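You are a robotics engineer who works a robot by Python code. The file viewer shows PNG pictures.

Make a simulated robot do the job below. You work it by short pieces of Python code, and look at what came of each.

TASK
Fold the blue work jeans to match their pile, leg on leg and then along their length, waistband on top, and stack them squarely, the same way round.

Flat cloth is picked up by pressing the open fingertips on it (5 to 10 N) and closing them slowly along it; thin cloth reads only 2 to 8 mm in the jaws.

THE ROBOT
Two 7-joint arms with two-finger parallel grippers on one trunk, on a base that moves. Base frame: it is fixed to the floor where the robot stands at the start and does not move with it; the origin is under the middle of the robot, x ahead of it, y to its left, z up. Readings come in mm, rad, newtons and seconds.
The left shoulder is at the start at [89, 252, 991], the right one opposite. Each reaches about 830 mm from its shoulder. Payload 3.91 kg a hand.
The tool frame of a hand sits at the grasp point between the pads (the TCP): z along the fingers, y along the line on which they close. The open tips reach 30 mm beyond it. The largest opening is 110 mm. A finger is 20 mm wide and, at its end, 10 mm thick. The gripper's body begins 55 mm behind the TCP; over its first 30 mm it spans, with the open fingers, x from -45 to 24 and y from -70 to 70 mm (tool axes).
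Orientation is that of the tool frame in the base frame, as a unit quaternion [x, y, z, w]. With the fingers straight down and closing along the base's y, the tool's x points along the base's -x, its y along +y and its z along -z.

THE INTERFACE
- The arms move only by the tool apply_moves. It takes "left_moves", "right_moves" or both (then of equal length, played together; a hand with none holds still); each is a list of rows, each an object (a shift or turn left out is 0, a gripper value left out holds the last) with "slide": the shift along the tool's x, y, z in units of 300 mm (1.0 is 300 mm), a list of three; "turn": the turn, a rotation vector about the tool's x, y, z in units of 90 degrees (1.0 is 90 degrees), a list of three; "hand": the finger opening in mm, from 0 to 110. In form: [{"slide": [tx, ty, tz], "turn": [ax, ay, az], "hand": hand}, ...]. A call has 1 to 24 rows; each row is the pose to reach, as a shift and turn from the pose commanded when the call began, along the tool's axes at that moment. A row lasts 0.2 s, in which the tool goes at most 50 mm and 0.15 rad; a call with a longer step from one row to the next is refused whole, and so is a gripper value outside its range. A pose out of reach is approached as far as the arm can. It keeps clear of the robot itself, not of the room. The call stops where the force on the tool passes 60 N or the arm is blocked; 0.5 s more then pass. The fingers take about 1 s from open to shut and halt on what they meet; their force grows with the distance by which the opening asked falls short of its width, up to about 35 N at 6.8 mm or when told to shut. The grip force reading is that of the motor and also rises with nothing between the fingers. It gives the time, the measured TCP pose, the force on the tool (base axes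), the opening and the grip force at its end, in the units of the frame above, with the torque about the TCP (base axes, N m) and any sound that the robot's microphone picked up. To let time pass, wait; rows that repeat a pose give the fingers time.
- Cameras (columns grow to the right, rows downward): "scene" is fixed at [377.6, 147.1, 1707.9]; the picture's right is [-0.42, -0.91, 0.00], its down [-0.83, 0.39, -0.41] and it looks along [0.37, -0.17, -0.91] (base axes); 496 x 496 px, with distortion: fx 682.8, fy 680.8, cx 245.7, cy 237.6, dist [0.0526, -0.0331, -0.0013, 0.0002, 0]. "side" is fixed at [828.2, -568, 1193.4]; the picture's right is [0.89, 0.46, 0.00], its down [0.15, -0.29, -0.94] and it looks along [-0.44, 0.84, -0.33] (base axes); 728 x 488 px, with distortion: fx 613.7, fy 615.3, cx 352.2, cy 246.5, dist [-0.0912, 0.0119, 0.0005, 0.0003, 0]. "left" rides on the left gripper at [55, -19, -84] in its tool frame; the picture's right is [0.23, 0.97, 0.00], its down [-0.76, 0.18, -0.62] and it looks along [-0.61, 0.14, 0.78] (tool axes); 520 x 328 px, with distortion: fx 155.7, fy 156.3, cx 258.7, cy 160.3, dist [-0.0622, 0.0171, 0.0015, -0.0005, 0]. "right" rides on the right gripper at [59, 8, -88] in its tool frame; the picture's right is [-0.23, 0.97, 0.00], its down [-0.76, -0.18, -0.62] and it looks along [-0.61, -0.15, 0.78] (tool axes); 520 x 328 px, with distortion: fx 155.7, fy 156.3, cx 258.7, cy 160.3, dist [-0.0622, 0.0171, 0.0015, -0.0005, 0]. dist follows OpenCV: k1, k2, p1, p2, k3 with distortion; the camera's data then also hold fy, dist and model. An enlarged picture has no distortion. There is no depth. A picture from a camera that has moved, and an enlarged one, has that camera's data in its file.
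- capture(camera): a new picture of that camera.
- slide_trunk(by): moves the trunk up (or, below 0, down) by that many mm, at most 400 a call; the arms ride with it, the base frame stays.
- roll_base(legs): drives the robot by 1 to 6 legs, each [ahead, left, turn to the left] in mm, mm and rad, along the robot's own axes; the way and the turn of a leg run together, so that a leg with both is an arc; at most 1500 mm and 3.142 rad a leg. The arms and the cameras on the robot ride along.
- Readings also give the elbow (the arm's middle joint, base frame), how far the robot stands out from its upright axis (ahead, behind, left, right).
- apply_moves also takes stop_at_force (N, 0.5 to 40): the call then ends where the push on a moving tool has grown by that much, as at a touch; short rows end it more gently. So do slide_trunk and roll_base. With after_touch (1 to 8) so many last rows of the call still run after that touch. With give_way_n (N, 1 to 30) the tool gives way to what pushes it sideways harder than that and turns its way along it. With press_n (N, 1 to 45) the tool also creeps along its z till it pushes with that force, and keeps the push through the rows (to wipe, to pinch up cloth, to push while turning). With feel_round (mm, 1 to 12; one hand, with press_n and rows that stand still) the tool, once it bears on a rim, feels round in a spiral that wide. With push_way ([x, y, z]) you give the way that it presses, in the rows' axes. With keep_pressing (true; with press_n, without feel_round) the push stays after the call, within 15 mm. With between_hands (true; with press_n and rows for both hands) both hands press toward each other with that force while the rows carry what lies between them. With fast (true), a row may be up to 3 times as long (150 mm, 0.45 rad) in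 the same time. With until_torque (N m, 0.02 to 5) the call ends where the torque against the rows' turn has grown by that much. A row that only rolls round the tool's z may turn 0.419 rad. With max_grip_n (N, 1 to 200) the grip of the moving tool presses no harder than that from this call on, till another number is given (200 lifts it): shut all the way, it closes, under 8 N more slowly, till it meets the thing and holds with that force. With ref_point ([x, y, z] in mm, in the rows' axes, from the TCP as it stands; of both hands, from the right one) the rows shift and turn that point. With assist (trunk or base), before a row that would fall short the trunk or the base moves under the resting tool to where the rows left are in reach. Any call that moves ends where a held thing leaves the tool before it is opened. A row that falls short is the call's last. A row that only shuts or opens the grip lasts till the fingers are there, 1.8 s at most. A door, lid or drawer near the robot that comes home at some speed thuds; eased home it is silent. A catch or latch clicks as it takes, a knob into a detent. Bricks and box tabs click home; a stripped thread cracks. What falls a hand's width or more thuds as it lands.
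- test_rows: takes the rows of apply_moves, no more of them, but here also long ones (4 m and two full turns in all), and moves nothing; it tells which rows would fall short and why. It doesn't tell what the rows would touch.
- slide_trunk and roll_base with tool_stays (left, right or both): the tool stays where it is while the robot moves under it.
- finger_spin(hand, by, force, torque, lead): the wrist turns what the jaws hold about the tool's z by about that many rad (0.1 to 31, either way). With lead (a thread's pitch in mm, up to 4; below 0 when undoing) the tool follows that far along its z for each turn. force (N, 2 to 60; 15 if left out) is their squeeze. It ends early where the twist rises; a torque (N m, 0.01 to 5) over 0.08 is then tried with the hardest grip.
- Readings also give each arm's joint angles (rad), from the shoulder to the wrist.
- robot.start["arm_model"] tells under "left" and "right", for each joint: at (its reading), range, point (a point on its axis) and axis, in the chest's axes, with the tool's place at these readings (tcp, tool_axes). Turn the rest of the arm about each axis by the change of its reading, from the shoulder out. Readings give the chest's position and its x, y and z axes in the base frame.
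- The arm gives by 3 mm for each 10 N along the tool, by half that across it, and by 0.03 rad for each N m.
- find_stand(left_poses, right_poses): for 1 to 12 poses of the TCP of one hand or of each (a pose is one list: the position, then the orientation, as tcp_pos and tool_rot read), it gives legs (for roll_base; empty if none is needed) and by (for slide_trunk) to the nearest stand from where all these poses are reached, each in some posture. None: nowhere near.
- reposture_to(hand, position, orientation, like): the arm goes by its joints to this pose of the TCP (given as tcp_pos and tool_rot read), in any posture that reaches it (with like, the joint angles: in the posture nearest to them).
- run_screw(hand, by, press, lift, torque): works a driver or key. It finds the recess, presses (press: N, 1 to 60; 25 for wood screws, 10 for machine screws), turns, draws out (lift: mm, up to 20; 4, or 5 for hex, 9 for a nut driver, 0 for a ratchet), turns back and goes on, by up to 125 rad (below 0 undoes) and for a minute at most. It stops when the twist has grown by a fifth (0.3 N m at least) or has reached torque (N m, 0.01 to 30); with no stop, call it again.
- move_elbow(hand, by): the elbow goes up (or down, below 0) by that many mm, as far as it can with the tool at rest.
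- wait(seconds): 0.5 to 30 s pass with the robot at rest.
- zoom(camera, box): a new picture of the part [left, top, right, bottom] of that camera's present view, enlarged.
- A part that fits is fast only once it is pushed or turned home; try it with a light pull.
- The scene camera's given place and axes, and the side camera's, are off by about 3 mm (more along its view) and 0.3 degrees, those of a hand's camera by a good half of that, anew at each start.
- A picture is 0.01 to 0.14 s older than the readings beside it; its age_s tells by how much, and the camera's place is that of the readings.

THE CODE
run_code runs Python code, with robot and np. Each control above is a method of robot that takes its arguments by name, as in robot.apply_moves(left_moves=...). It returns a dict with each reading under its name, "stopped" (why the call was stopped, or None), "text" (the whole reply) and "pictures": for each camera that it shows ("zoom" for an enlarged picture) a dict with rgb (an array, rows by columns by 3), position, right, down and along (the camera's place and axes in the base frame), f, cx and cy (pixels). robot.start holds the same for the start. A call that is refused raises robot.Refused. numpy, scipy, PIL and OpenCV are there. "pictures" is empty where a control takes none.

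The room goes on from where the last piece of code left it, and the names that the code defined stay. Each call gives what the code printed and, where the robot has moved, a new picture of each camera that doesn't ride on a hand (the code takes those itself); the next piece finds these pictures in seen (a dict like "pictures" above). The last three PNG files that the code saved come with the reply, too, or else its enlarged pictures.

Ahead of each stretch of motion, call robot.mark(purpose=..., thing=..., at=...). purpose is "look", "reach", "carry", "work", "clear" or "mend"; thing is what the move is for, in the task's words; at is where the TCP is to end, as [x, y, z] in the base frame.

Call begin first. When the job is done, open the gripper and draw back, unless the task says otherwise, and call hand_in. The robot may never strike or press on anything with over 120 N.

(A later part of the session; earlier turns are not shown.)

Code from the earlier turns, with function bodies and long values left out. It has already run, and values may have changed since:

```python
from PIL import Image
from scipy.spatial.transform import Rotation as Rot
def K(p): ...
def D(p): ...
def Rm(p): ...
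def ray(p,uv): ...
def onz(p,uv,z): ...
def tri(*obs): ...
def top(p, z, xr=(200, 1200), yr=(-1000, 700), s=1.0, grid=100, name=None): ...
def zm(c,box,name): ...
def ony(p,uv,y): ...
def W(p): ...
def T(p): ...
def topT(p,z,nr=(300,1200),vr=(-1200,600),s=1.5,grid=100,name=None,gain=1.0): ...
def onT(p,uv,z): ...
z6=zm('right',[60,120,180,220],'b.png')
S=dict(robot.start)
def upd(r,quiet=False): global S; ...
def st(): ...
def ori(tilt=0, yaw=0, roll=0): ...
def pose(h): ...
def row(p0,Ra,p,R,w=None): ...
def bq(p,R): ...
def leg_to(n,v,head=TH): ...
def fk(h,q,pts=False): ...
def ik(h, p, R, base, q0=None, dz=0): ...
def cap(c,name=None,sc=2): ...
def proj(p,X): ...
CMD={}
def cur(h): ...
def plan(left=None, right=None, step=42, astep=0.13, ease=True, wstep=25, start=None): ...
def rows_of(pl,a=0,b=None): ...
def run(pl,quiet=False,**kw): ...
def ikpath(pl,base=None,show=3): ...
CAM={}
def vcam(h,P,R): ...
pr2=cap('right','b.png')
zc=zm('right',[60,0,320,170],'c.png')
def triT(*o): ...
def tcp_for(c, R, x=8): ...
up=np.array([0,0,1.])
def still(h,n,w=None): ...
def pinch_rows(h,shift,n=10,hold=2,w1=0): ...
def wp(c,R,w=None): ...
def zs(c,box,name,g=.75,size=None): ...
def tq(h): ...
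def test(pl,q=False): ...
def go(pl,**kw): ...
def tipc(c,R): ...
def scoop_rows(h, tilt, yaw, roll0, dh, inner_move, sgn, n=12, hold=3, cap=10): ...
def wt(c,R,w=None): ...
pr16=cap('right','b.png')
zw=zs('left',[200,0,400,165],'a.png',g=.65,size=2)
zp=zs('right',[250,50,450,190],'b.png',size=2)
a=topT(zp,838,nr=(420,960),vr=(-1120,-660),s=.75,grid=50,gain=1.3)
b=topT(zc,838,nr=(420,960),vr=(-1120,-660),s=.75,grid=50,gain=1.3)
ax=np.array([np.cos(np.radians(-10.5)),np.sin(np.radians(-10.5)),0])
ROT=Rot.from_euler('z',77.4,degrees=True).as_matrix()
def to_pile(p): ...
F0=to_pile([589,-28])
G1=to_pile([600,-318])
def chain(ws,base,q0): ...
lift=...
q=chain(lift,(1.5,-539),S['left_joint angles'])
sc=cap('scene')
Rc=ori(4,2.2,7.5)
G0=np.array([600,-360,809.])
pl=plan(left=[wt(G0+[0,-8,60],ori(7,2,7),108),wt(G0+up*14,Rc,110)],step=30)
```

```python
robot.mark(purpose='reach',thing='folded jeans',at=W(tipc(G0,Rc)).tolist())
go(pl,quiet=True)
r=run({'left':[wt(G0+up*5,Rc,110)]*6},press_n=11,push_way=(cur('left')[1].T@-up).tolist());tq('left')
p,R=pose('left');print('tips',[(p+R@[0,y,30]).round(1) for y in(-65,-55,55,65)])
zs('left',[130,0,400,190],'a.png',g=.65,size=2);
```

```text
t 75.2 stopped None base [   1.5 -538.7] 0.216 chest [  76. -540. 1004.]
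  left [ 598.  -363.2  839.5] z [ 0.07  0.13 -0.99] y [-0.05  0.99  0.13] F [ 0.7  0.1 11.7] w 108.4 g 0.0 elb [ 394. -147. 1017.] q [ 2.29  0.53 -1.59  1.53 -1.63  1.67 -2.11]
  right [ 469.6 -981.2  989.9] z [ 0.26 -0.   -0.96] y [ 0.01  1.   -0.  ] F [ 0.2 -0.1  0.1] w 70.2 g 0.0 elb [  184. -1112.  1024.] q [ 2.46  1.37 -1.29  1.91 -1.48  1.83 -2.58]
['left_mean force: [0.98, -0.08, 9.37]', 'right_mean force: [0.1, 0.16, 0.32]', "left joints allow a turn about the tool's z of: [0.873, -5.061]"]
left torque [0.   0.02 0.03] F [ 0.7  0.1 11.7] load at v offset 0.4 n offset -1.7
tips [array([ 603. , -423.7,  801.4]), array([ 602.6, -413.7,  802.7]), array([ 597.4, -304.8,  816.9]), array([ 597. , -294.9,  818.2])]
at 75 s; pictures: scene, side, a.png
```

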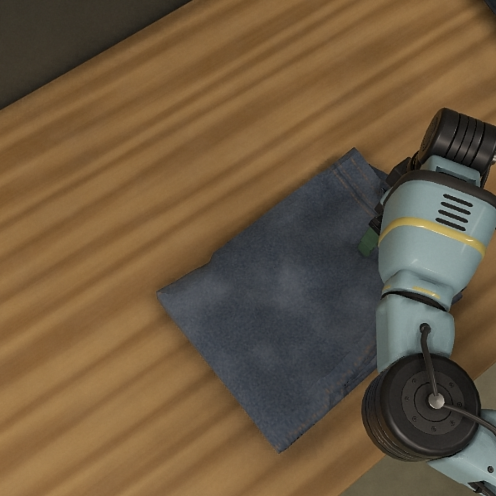

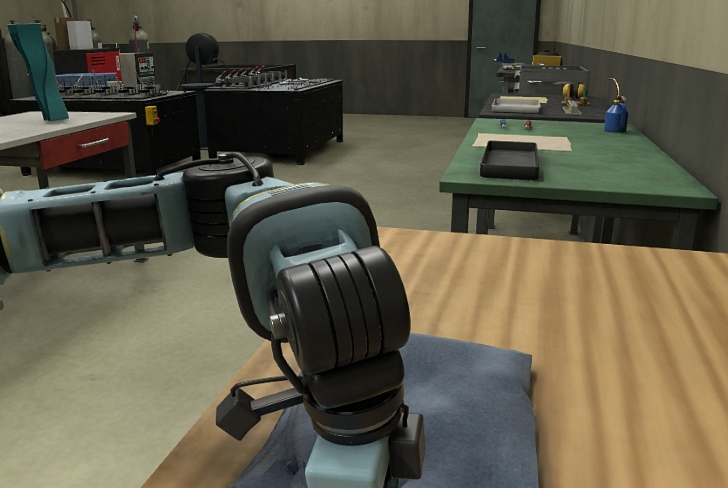

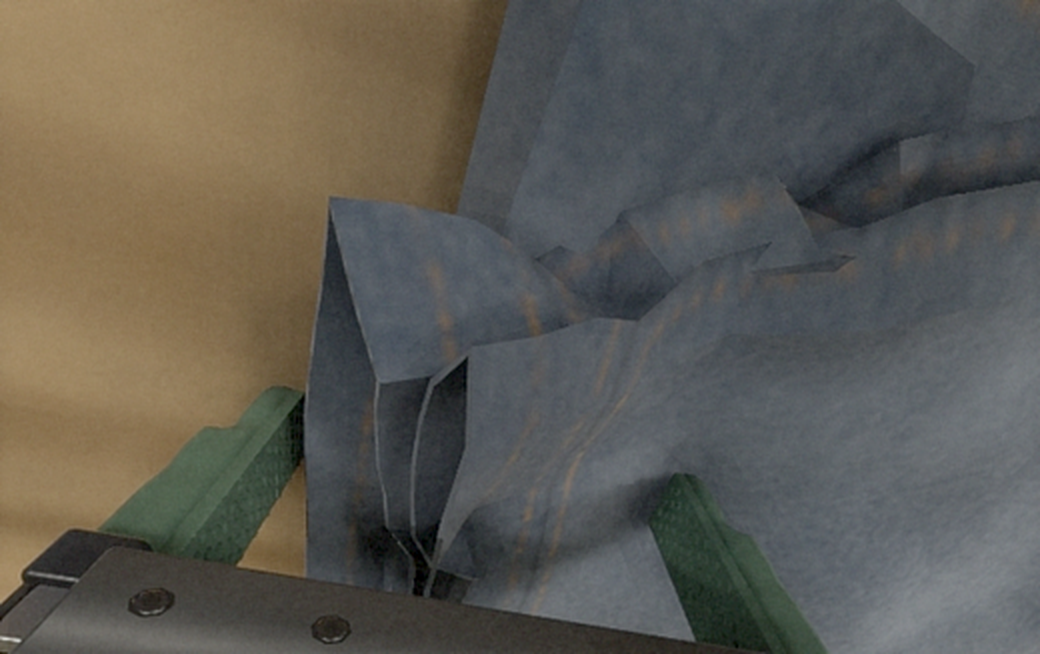

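```python
p,R=cur('left');c0=p+R@[0,0,30.];y=R[:,1]*[1,1,0];y/=np.linalg.norm(y);L=[]
for w in list(np.linspace(110,26,15)[1:])+[18,8,0,0,0]:
    g=max(w,26);ro=min(23,max(7.5,np.degrees(np.arcsin(15.2/(g+10)))))
    Rn=ori(4,2.2,ro);c=c0+y*(55*np.cos(np.radians(7.5))-g/2*np.cos(np.radians(ro)))
    L.append((tipc(c,Rn),Rn,w))
assert test({'left':L})
robot.mark(purpose='work',thing='folded jeans (pinch all layers)',at=W(L[-1][0]).tolist())
r=run({'left':L},press_n=11,push_way=(R.T@-up).tolist());tq('left')
zs('left',[130,0,400,190],'a.png',g=.65,size=2);
topT(cap('scene'),822,nr=(380,800),vr=(-700,300),s=1,grid=50,gain=1.5,name='b.png');
zs('right',[380,100,520,200],'c.png',size=2);
```

```text
19 rows: every row is in reach
t 79.5 stopped None base [   1.5 -538.8] 0.216 chest [  76. -541. 1004.]
  left [ 595.9 -331.   842.2] z [ 0.05  0.4  -0.91] y [-0.06  0.91  0.4 ] F [ 0.3 -1.8 11.4] w 21.8 g 33.2 elb [ 400. -162. 1029.] q [ 2.34  0.48 -1.7   1.5  -1.71  1.83 -2.1 ]
  right [ 469.5 -981.5  990. ] z [ 0.26 -0.   -0.96] y [ 0.01  1.   -0.  ] F [0.  0.1 0.2] w 70.2 g 0.0 elb [  184. -1112.  1024.] q [ 2.46  1.37 -1.29  1.91 -1.48  1.83 -2.58]
['left_mean force: [-0.16, -2.41, 12.43]', 'right_mean force: [-0.01, 0.09, 0.35]', "left joints allow a turn about the tool's z of: [0.873, -5.061]"]
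left torque [ 0.3   0.03 -0.06] F [ 0.3 -1.8 11.4] load at v offset 26.5 n offset -2.3
at 80 s; pictures: scene, side, a.png, b.png, c.png
```

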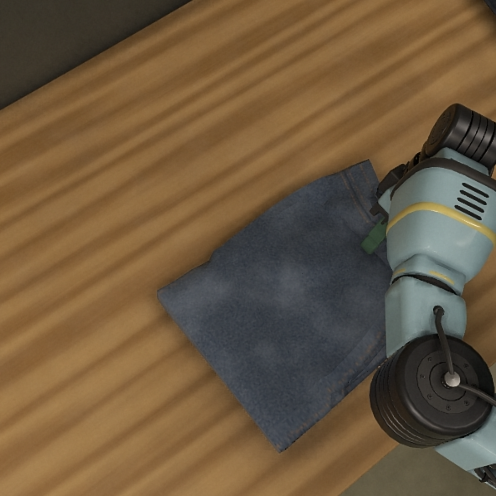

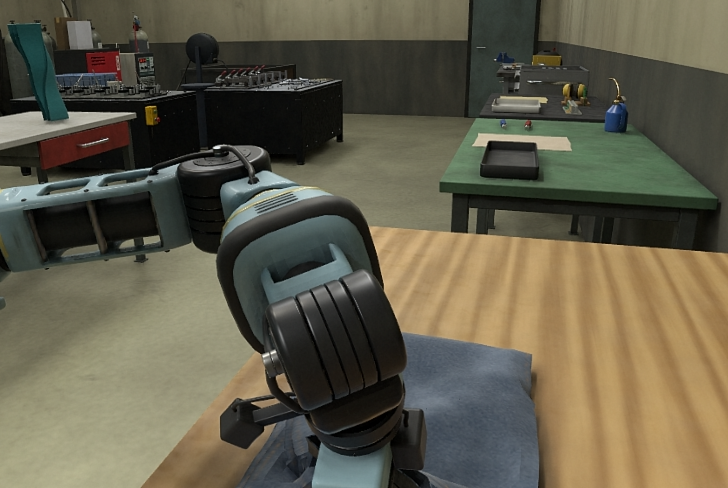

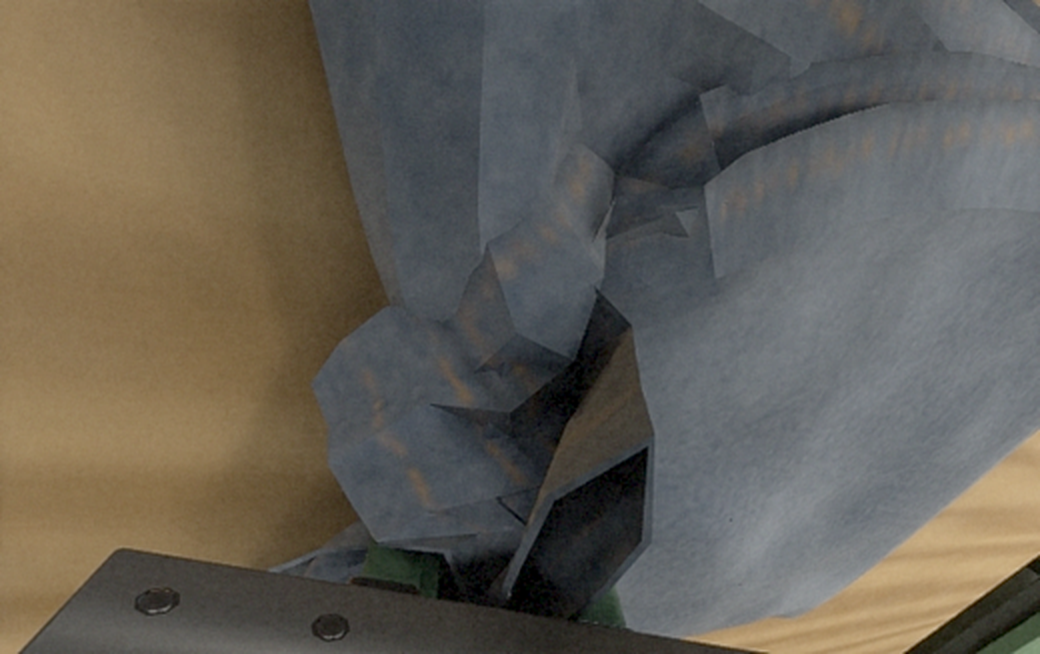

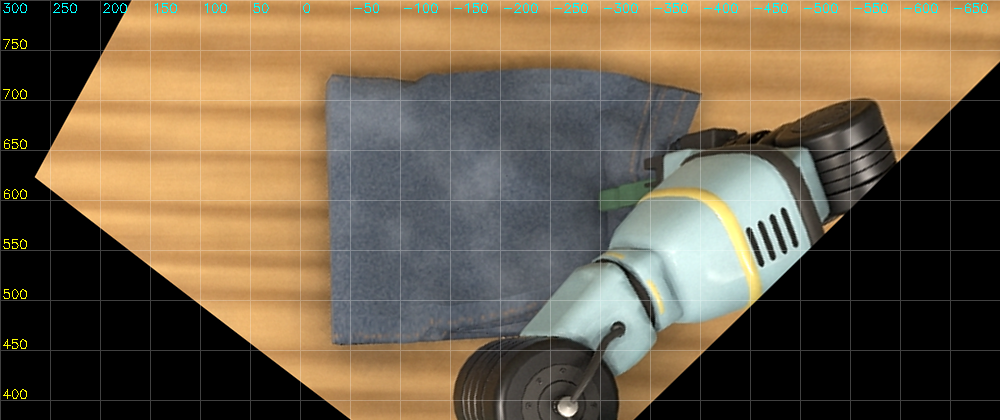

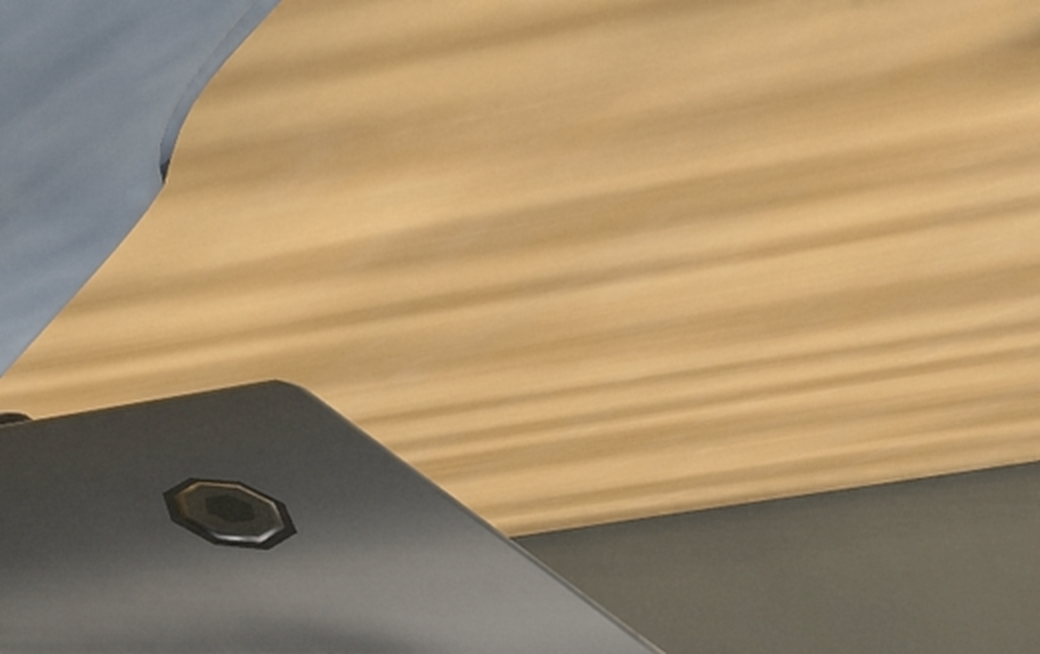

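```python
robot.mark(purpose='carry',thing='folded jeans (onto the pile)',at=W(tipc(G1+up*862,ori(3,79.6,5))).tolist())
go(plan(left=[wt([598,-312,865],ori(4,2.2,19)),wt([597,-285,945],ori(5,2.2,8))],step=26))
pl19=cap('left','a.png');zs('side',[200,200,620,488],'b.png',size=1.4);pr19=cap('right','c.png')
```

```text
t 81.8 stopped None base [   1.5 -538.8] 0.216 chest [  77. -540. 1003.]
  left [ 595.6 -286.1  968.1] z [ 0.08  0.14 -0.99] y [-0.05  0.99  0.13] F [ 0.2  0.4 -4.4] w 20.4 g 28.7 elb [ 357. -110. 1091.] q [ 2.57  0.65 -1.64  1.47 -1.44  1.8  -2.3 ]
  right [ 470.4 -981.1  989.6] z [ 0.26 -0.   -0.96] y [ 0.01  1.   -0.  ] F [-0.2  0.2  0.4] w 70.2 g 0.0 elb [  184. -1112.  1024.] q [ 2.46  1.36 -1.28  1.91 -1.48  1.83 -2.58]
["left joints allow a turn about the tool's z of: [0.698, -5.411]"]
at 83 s; pictures: scene, side, a.png, b.png, c.png
```

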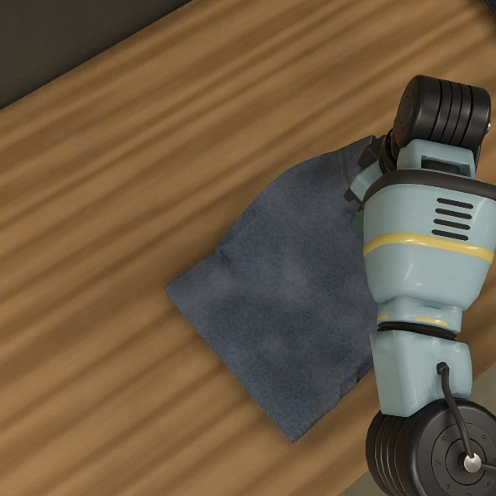

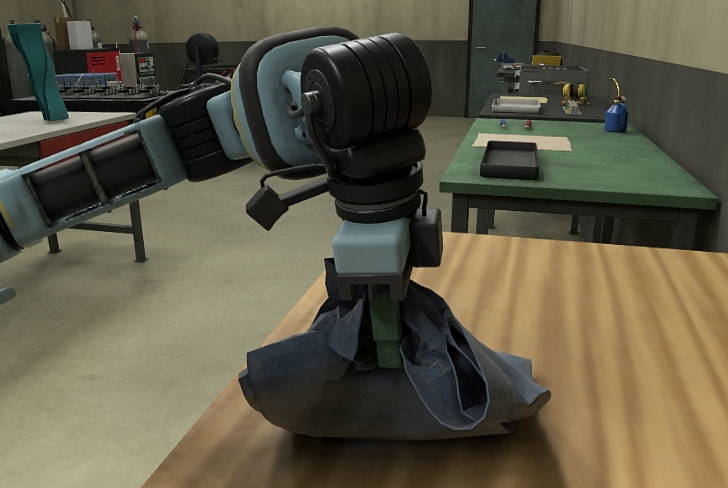

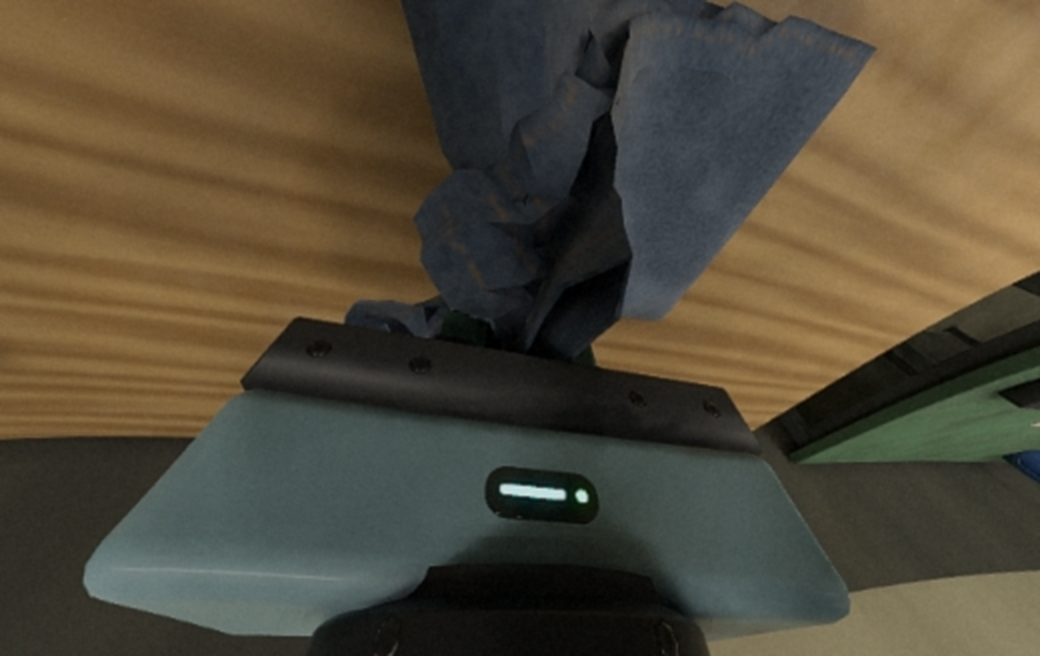

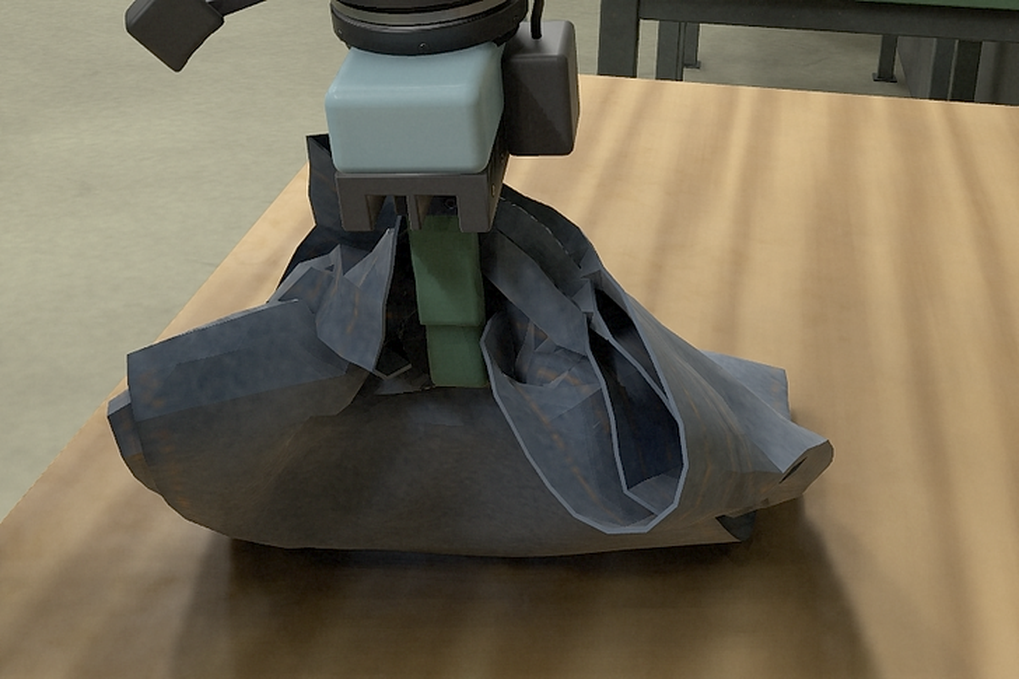

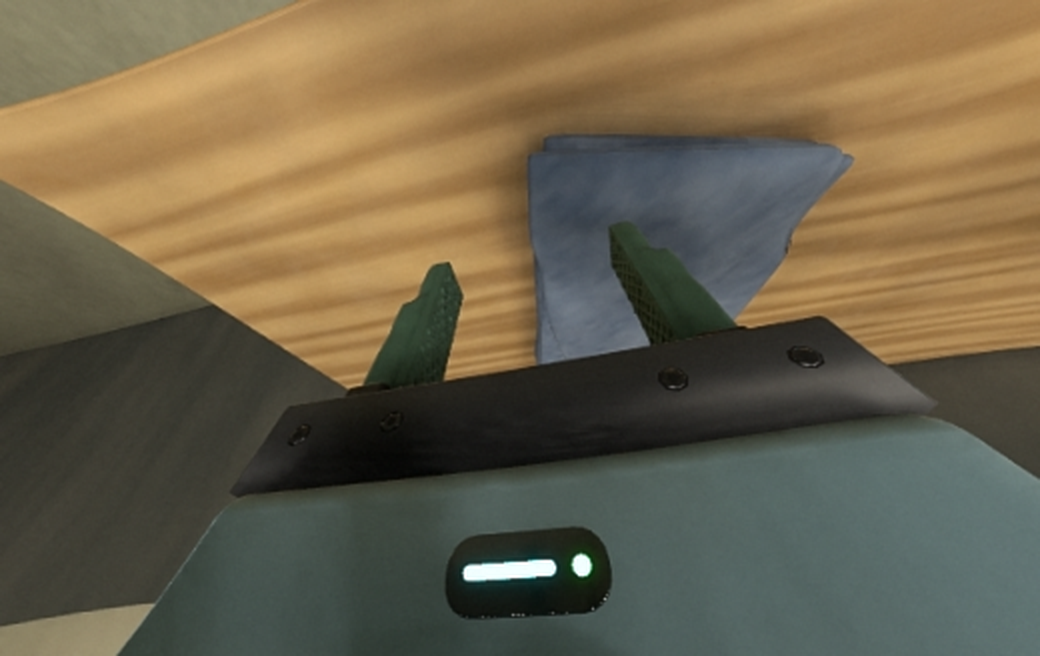

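```python
BN,BV=115,-1110
b0=T(list(S['robot x, y, heading'][:2])+[0]);sh=np.array([b0[0]-BN,b0[1]-BV,0])
E=F0-35*ax+up*1128+sh;print(E)
lift=[wt([588,-272,1040],ori(8,5,-14)),wt([535,-266,1118],ori(8,22,-34)),wt(E,ori(2,79.6,-45))]
pl=plan(left=lift,step=36,astep=.1);test(pl);ikpath(pl)
lay=[wt(F0+ax*s+up*z+sh,ori(3,79.6,ro)) for s,z,ro in[(30,1115,-38),(120,1045,-24),(215,955,-10),(290,872,2)]]
print(robot.test_rows(left_moves=[row(*cur('left'),p,R) for p,R,_ in lift+lay])['text'])
```

```text
[ 369.41949808 -266.57833945 1128.        ]
20 rows: every row is in reach
left 0 [ 594. -286.  986.] 0.0 [ 2.59  0.66 -1.61  1.45 -1.42  1.81 -2.31]
left 3 [ 586. -268. 1057.] 0.0 [ 2.64  0.76 -1.48  1.38 -1.26  1.78 -2.37]
left 6 [ 558. -256. 1118.] 0.0 [ 2.69  0.87 -1.37  1.41 -1.12  1.72 -2.24]
left 9 [ 509. -252. 1144.] 0.0 [ 2.75  1.03 -1.33  1.65 -1.1   1.61 -1.89]
left 12 [ 455. -253. 1147.] 0.0 [ 2.85  1.15 -1.32  1.91 -1.16  1.58 -1.48]
left 15 [ 405. -256. 1149.] 0.0 [ 2.95  1.21 -1.28  2.11 -1.22  1.63 -1.06]
left 18 [ 356. -262. 1149.] 0.0 [ 2.95  1.18 -1.11  2.27 -1.23  1.79 -0.62]
left 19 [ 348. -263. 1149.] 0.0 [ 2.95  1.17 -1.08  2.29 -1.23  1.82 -0.54]
every row is in reach
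at 83 s; pictures: scene, side
```

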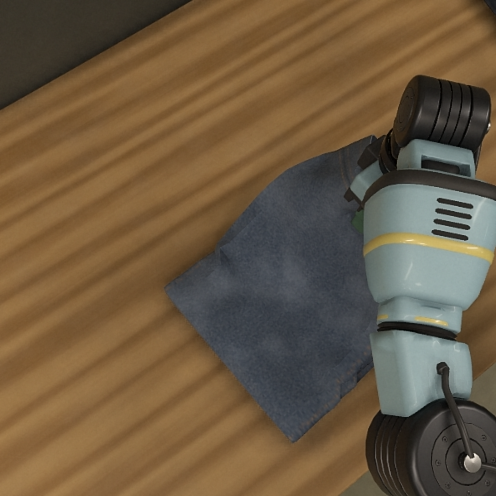

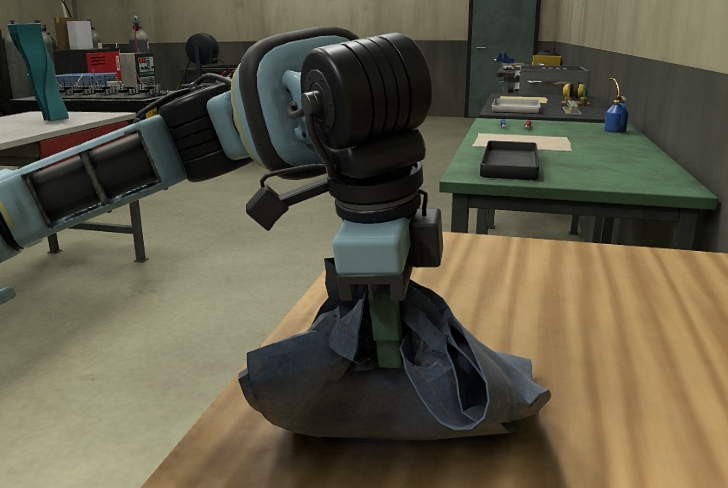

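```python
go(pl)
tq('left')
pl20=cap('left','a.png');zs('side',[0,100,420,488],'b.png',size=1.4);pr20=cap('right','c.png')
```

```text
t 87.6 stopped None base [   1.5 -538.8] 0.216 chest [  77. -540. 1004.]
  left [ 350.6 -260.2 1144. ] z [ 0.69 -0.11 -0.71] y [-0.7   0.14 -0.7 ] F [ 0.5 -0.7 -6.1] w 18.0 g 28.2 elb [ 210.    7. 1093.] q [ 2.79  1.16 -0.92  2.3  -1.25  1.87 -0.52]
  right [ 470.3 -981.   989.5] z [ 0.26 -0.   -0.96] y [ 0.01  1.   -0.  ] F [0.  0.1 0.4] w 70.2 g 0.0 elb [  184. -1112.  1025.] q [ 2.46  1.37 -1.29  1.91 -1.48  1.83 -2.58]
["left joints allow a turn about the tool's z of: [2.443, -3.491]"]
left torque [ 0.16  0.19 -0.03] F [ 0.5 -0.7 -6.1] load at v offset -26.9 n offset 31.0
at 89 s; pictures: scene, side, a.png, b.png, c.png
```

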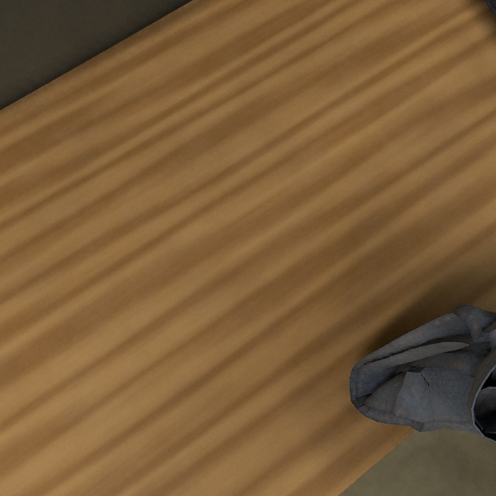

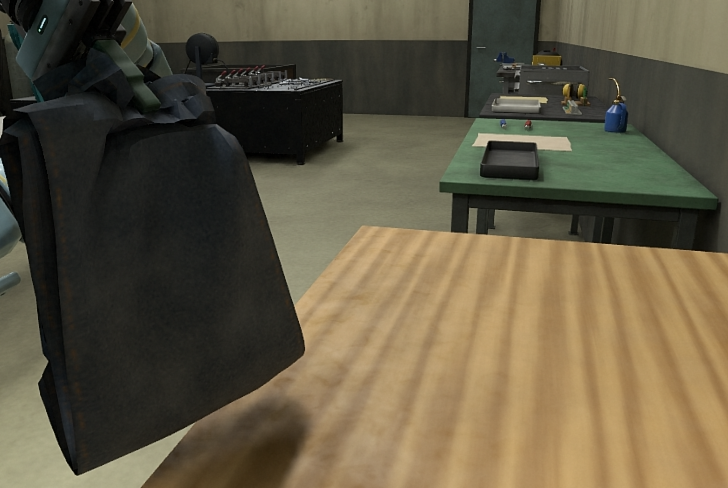

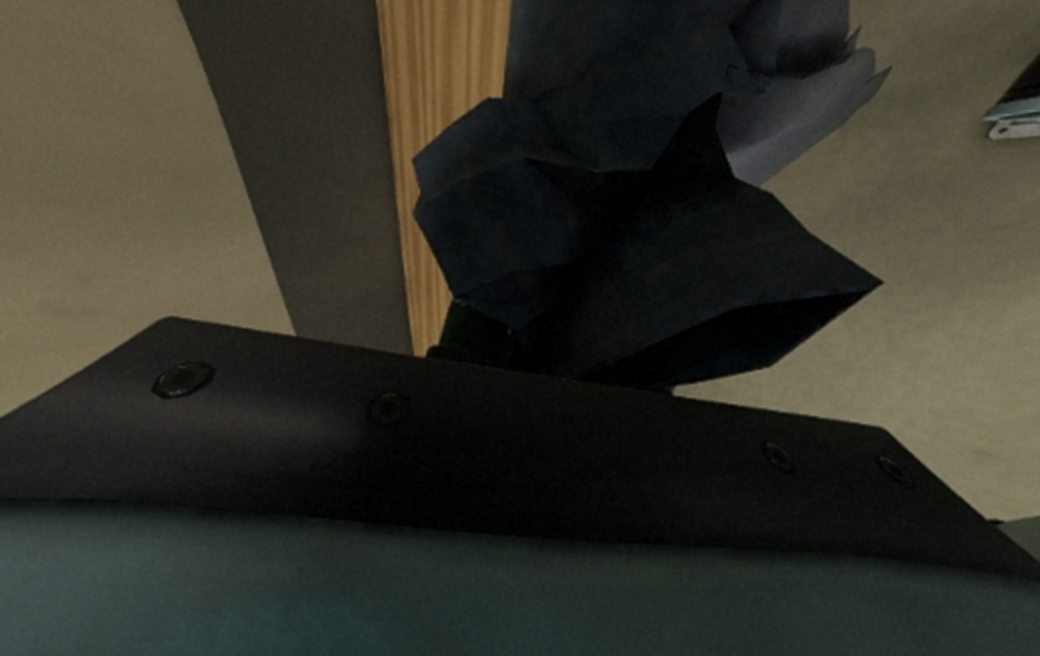

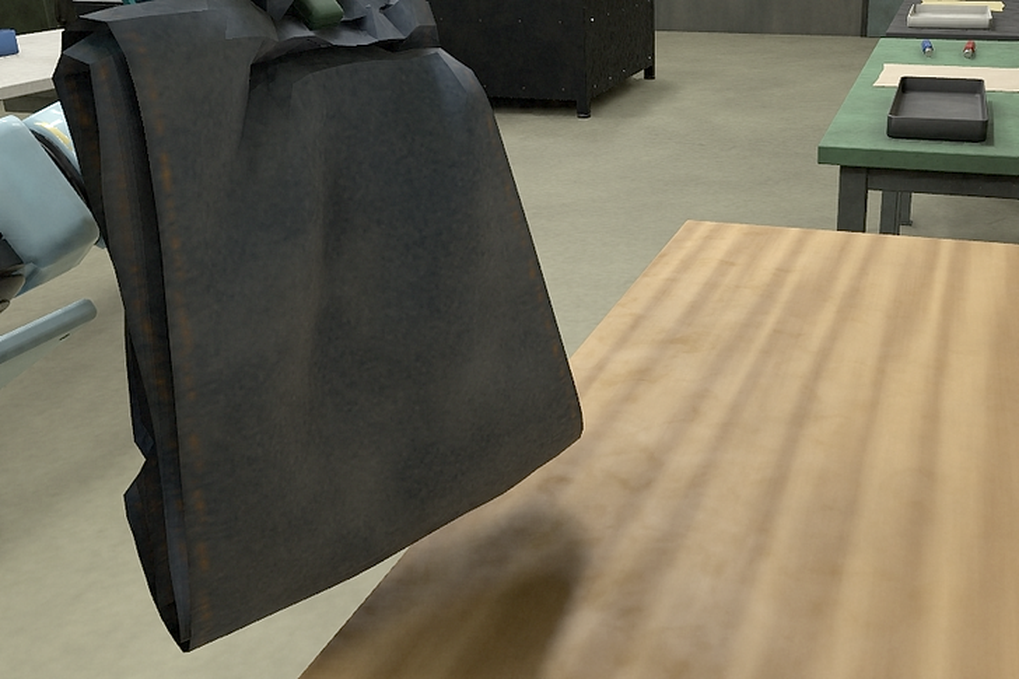

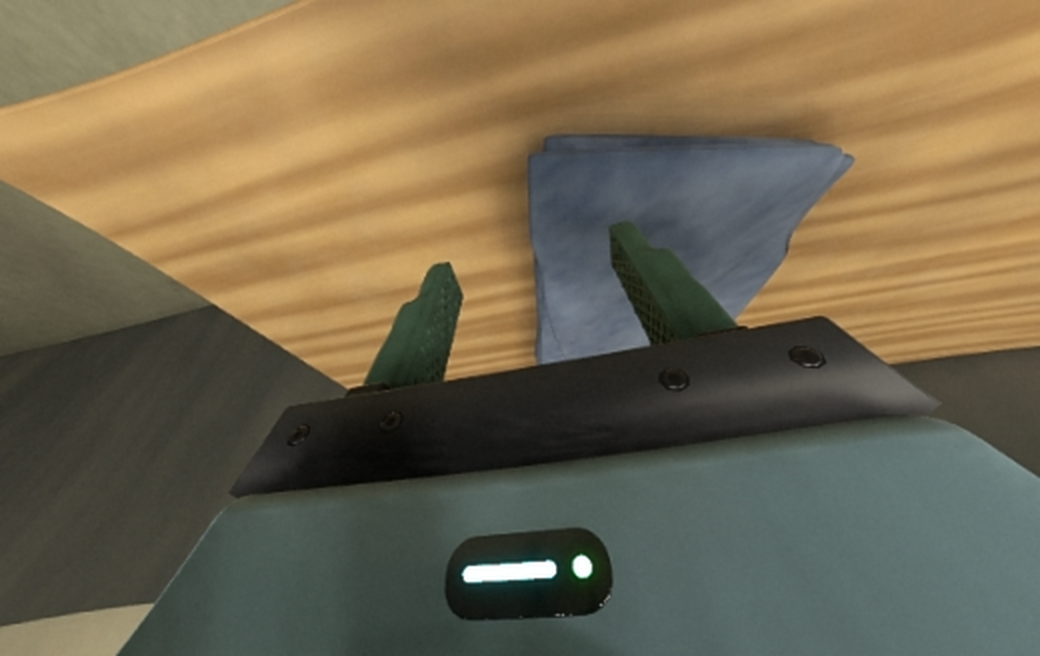

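```python
sc=cap('scene');sd=cap('side')
zs1=zs('scene',[330,290,496,456],'a.png',size=1.6)
for uv in[(351,372),(350,385),(352,400)]:print(triT((sc,uv),(sd,(304,352))))
for z in(790,800,810,820,830,840): print(z,onT(sd,(78,474),z),onT(sd,(304,354),z),np.linalg.norm(onT(sd,(78,474),z)-onT(sd,(304,354),z)).round())
print(upd(robot.capture(camera='left'),True)['text'][:50])
```

```text
(array([ 476.6, -159.4,  858.3]), [1.1, 1.1])
(array([ 468.8, -148.3,  851.2]), [4.5, 4.5])
(array([ 459. , -137.9,  844.2]), [10.1, 10.1])
790 [ 301.5 -337.9  790. ] [436.5 -47.5 790. ] 320.0
800 [ 311.1 -347.7  800. ] [442.7 -64.5 800. ] 312.0
810 [ 320.6 -357.4  810. ] [448.9 -81.4 810. ] 304.0
820 [ 330.2 -367.2  820. ] [455.2 -98.4 820. ] 296.0
830 [ 339.8 -376.9  830. ] [ 461.4 -115.4  830. ] 288.0
840 [ 349.4 -386.7  840. ] [ 467.6 -132.3  840. ] 281.0
taken
at 90 s; pictures: a.png
```

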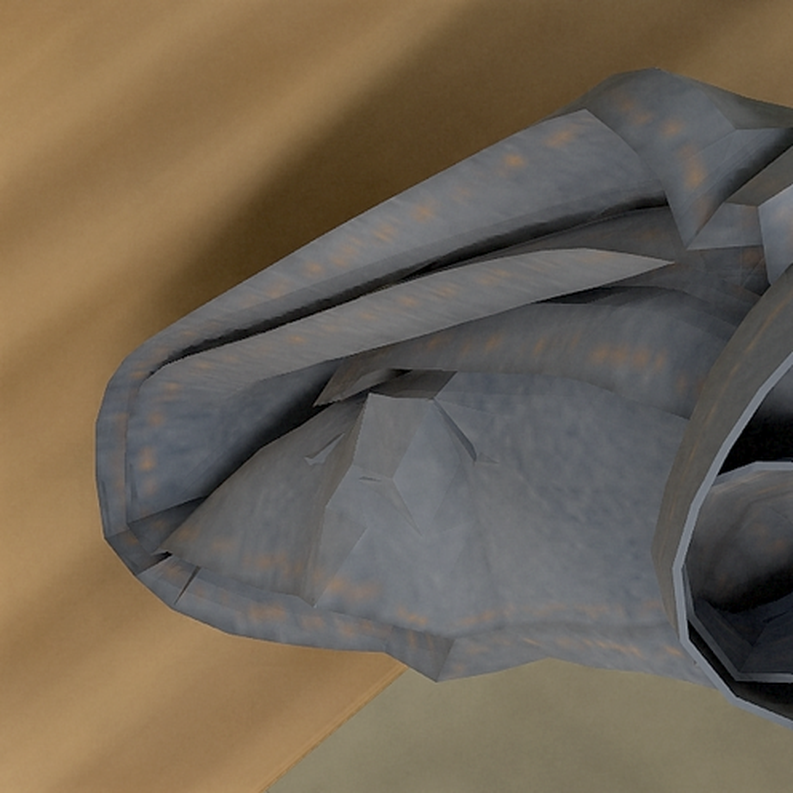

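```python
upd(robot.roll_base(legs=[leg_to(103,-1108)]));CMD.clear()
pl21=cap('left','a.png');pr21=cap('right','b.png')
pts=[[545,-735,850],[490,-975,850],[912,-780,850],[830,-1027,850],[480,-700,900],[430,-950,900]]
for P,R in [([560,-1200,1000],ori(15,55)),([540,-1180,1020],ori(20,50)),([560,-1220,1020],ori(20,65)),([500,-1180,1020],ori(20,45))]:
    print(test(plan(right=[(P,R,70)]),True),proj(vcam('right',P,R),np.array([W(x) for x in pts])).round().tolist())
```

```text
t 95.9 stopped None base [  105.6 -1100.8] 0.215 chest [  177. -1104.  1004.]
  left [ 450.9 -823.7 1144.4] z [ 0.69 -0.11 -0.71] y [-0.7   0.14 -0.7 ] F [ 0.2 -0.6 -6.1] w 18.0 g 27.9 elb [ 311. -556. 1093.] q [ 2.79  1.16 -0.92  2.3  -1.25  1.87 -0.53]
  right [  570.4 -1545.2   989.4] z [ 0.26 -0.   -0.96] y [ 0.01  1.   -0.  ] F [-0.1  0.   0.1] w 70.2 g 0.1 elb [  283. -1676.  1025.] q [ 2.46  1.37 -1.29  1.91 -1.48  1.83 -2.58]
True [[376.0, 172.0], [370.0, 117.0], [276.0, 208.0], [239.0, 183.0], [415.0, 181.0], [430.0, 122.0]]
True [[375.0, 150.0], [359.0, 94.0], [278.0, 190.0], [238.0, 168.0], [414.0, 157.0], [419.0, 95.0]]
True [[345.0, 168.0], [348.0, 121.0], [254.0, 194.0], [223.0, 168.0], [373.0, 178.0], [392.0, 131.0]]
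True [[375.0, 150.0], [347.0, 102.0], [283.0, 192.0], [241.0, 173.0], [414.0, 156.0], [402.0, 101.0]]
at 97 s; pictures: scene, side, a.png, b.png
```

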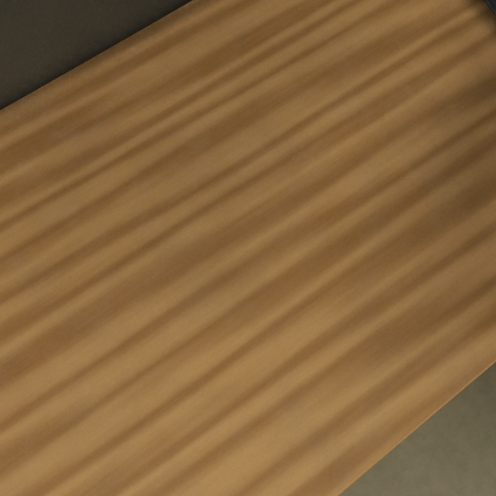

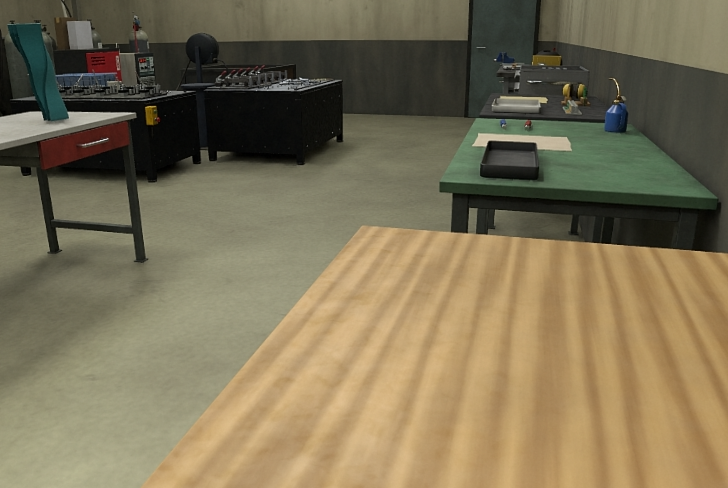

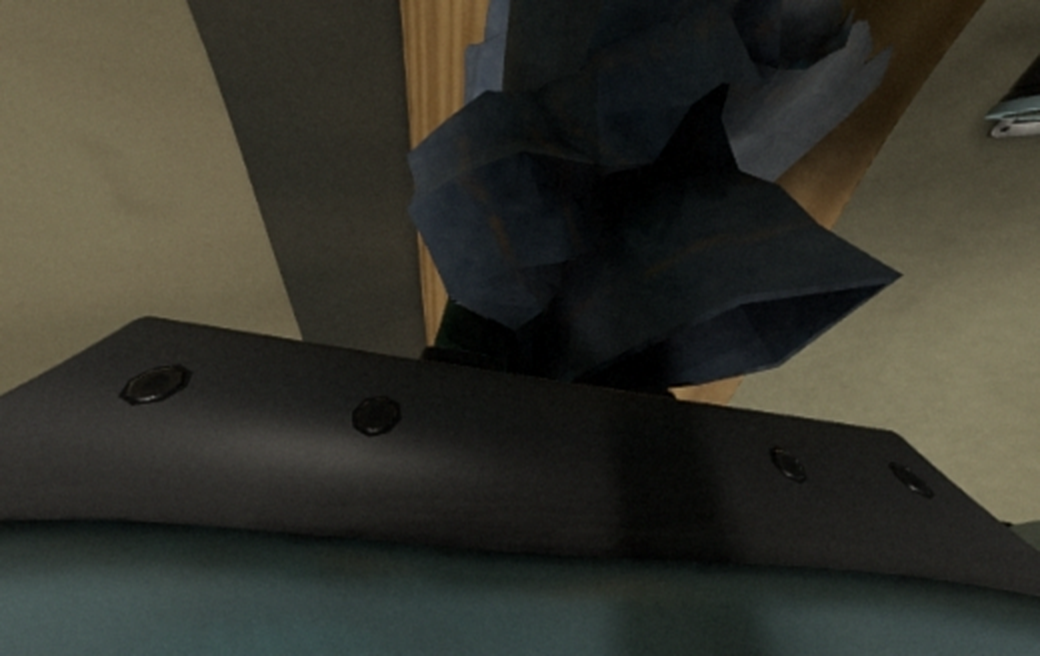

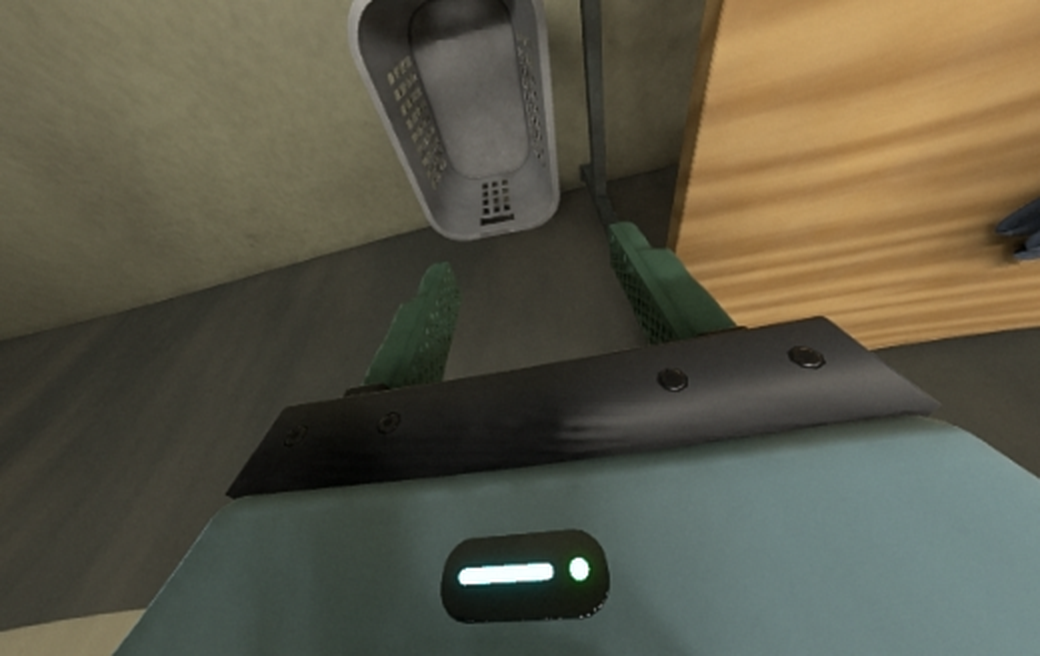

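```python
CAM['right']=(pose('right')[1].T@(T(pr21['position'])-pose('right')[0]),{k:pose('right')[1].T@T(pr21[k]) for k in('right','down','along')},pr21)
for P,R in [([560,-1160,1020],ori(35,55)),([540,-1150,1040],ori(38,55)),([580,-1160,1030],ori(40,65)),([600,-1150,1040],ori(38,70))]:
    print(test(plan(right=[(P,R,70)]),True),proj(vcam('right',P,R),np.array([W(x) for x in pts])).round().tolist())
```

```text
True [[357.0, 118.0], [355.0, 59.0], [261.0, 156.0], [220.0, 135.0], [391.0, 127.0], [415.0, 65.0]]
True [[346.0, 108.0], [338.0, 48.0], [254.0, 146.0], [211.0, 125.0], [379.0, 116.0], [393.0, 54.0]]
True [[337.0, 112.0], [348.0, 52.0], [241.0, 144.0], [201.0, 118.0], [365.0, 123.0], [399.0, 66.0]]
True [[331.0, 115.0], [348.0, 51.0], [233.0, 145.0], [195.0, 113.0], [357.0, 126.0], [397.0, 66.0]]
at 97 s; pictures: scene, side
```

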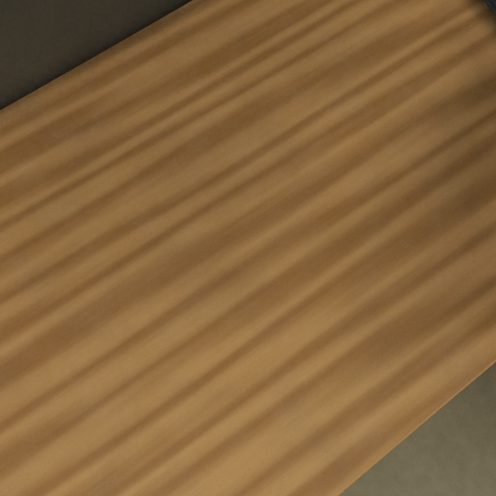

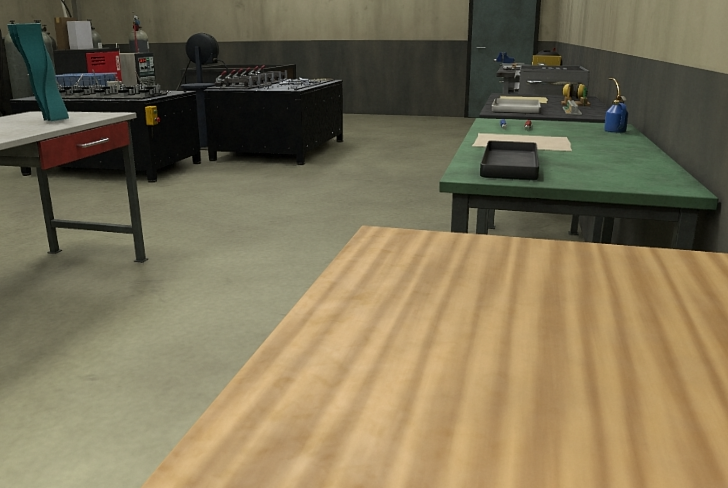

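```python
VP=[540,-1150,1040]
robot.mark(purpose='look',thing='pile and hanging jeans',at=W(VP).tolist())
go(plan(right=[(VP,ori(44,55),110)],step=45,astep=.14))
pr22=cap('right','a.png');z22=zs('right',[170,0,440,170],'b.png',size=2)
topT(z22,845,nr=(380,1000),vr=(-1120,-600),s=.75,grid=50,gain=1.3,name='c.png');
```

```text
t 99.5 stopped None base [  105.7 -1100.9] 0.215 chest [  177. -1104.  1004.]
  left [ 450.8 -823.6 1144.3] z [ 0.69 -0.11 -0.71] y [-0.7   0.14 -0.7 ] F [ 0.1 -0.9 -5.9] w 18.0 g 28.8 elb [ 311. -556. 1093.] q [ 2.79  1.16 -0.92  2.3  -1.25  1.87 -0.53]
  right [  539.9 -1149.6  1040.5] z [ 0.4   0.57 -0.72] y [-0.82  0.58 -0.  ] F [0.  0.  0.8] w 108.2 g 0.1 elb [  454. -1548.  1074.] q [ 2.46  0.7  -1.19  2.21 -1.54  1.26 -2.47]
["right joints allow a turn about the tool's z of: [5.411, -0.524]"]
at 100 s; pictures: scene, side, a.png, b.png, c.png
```

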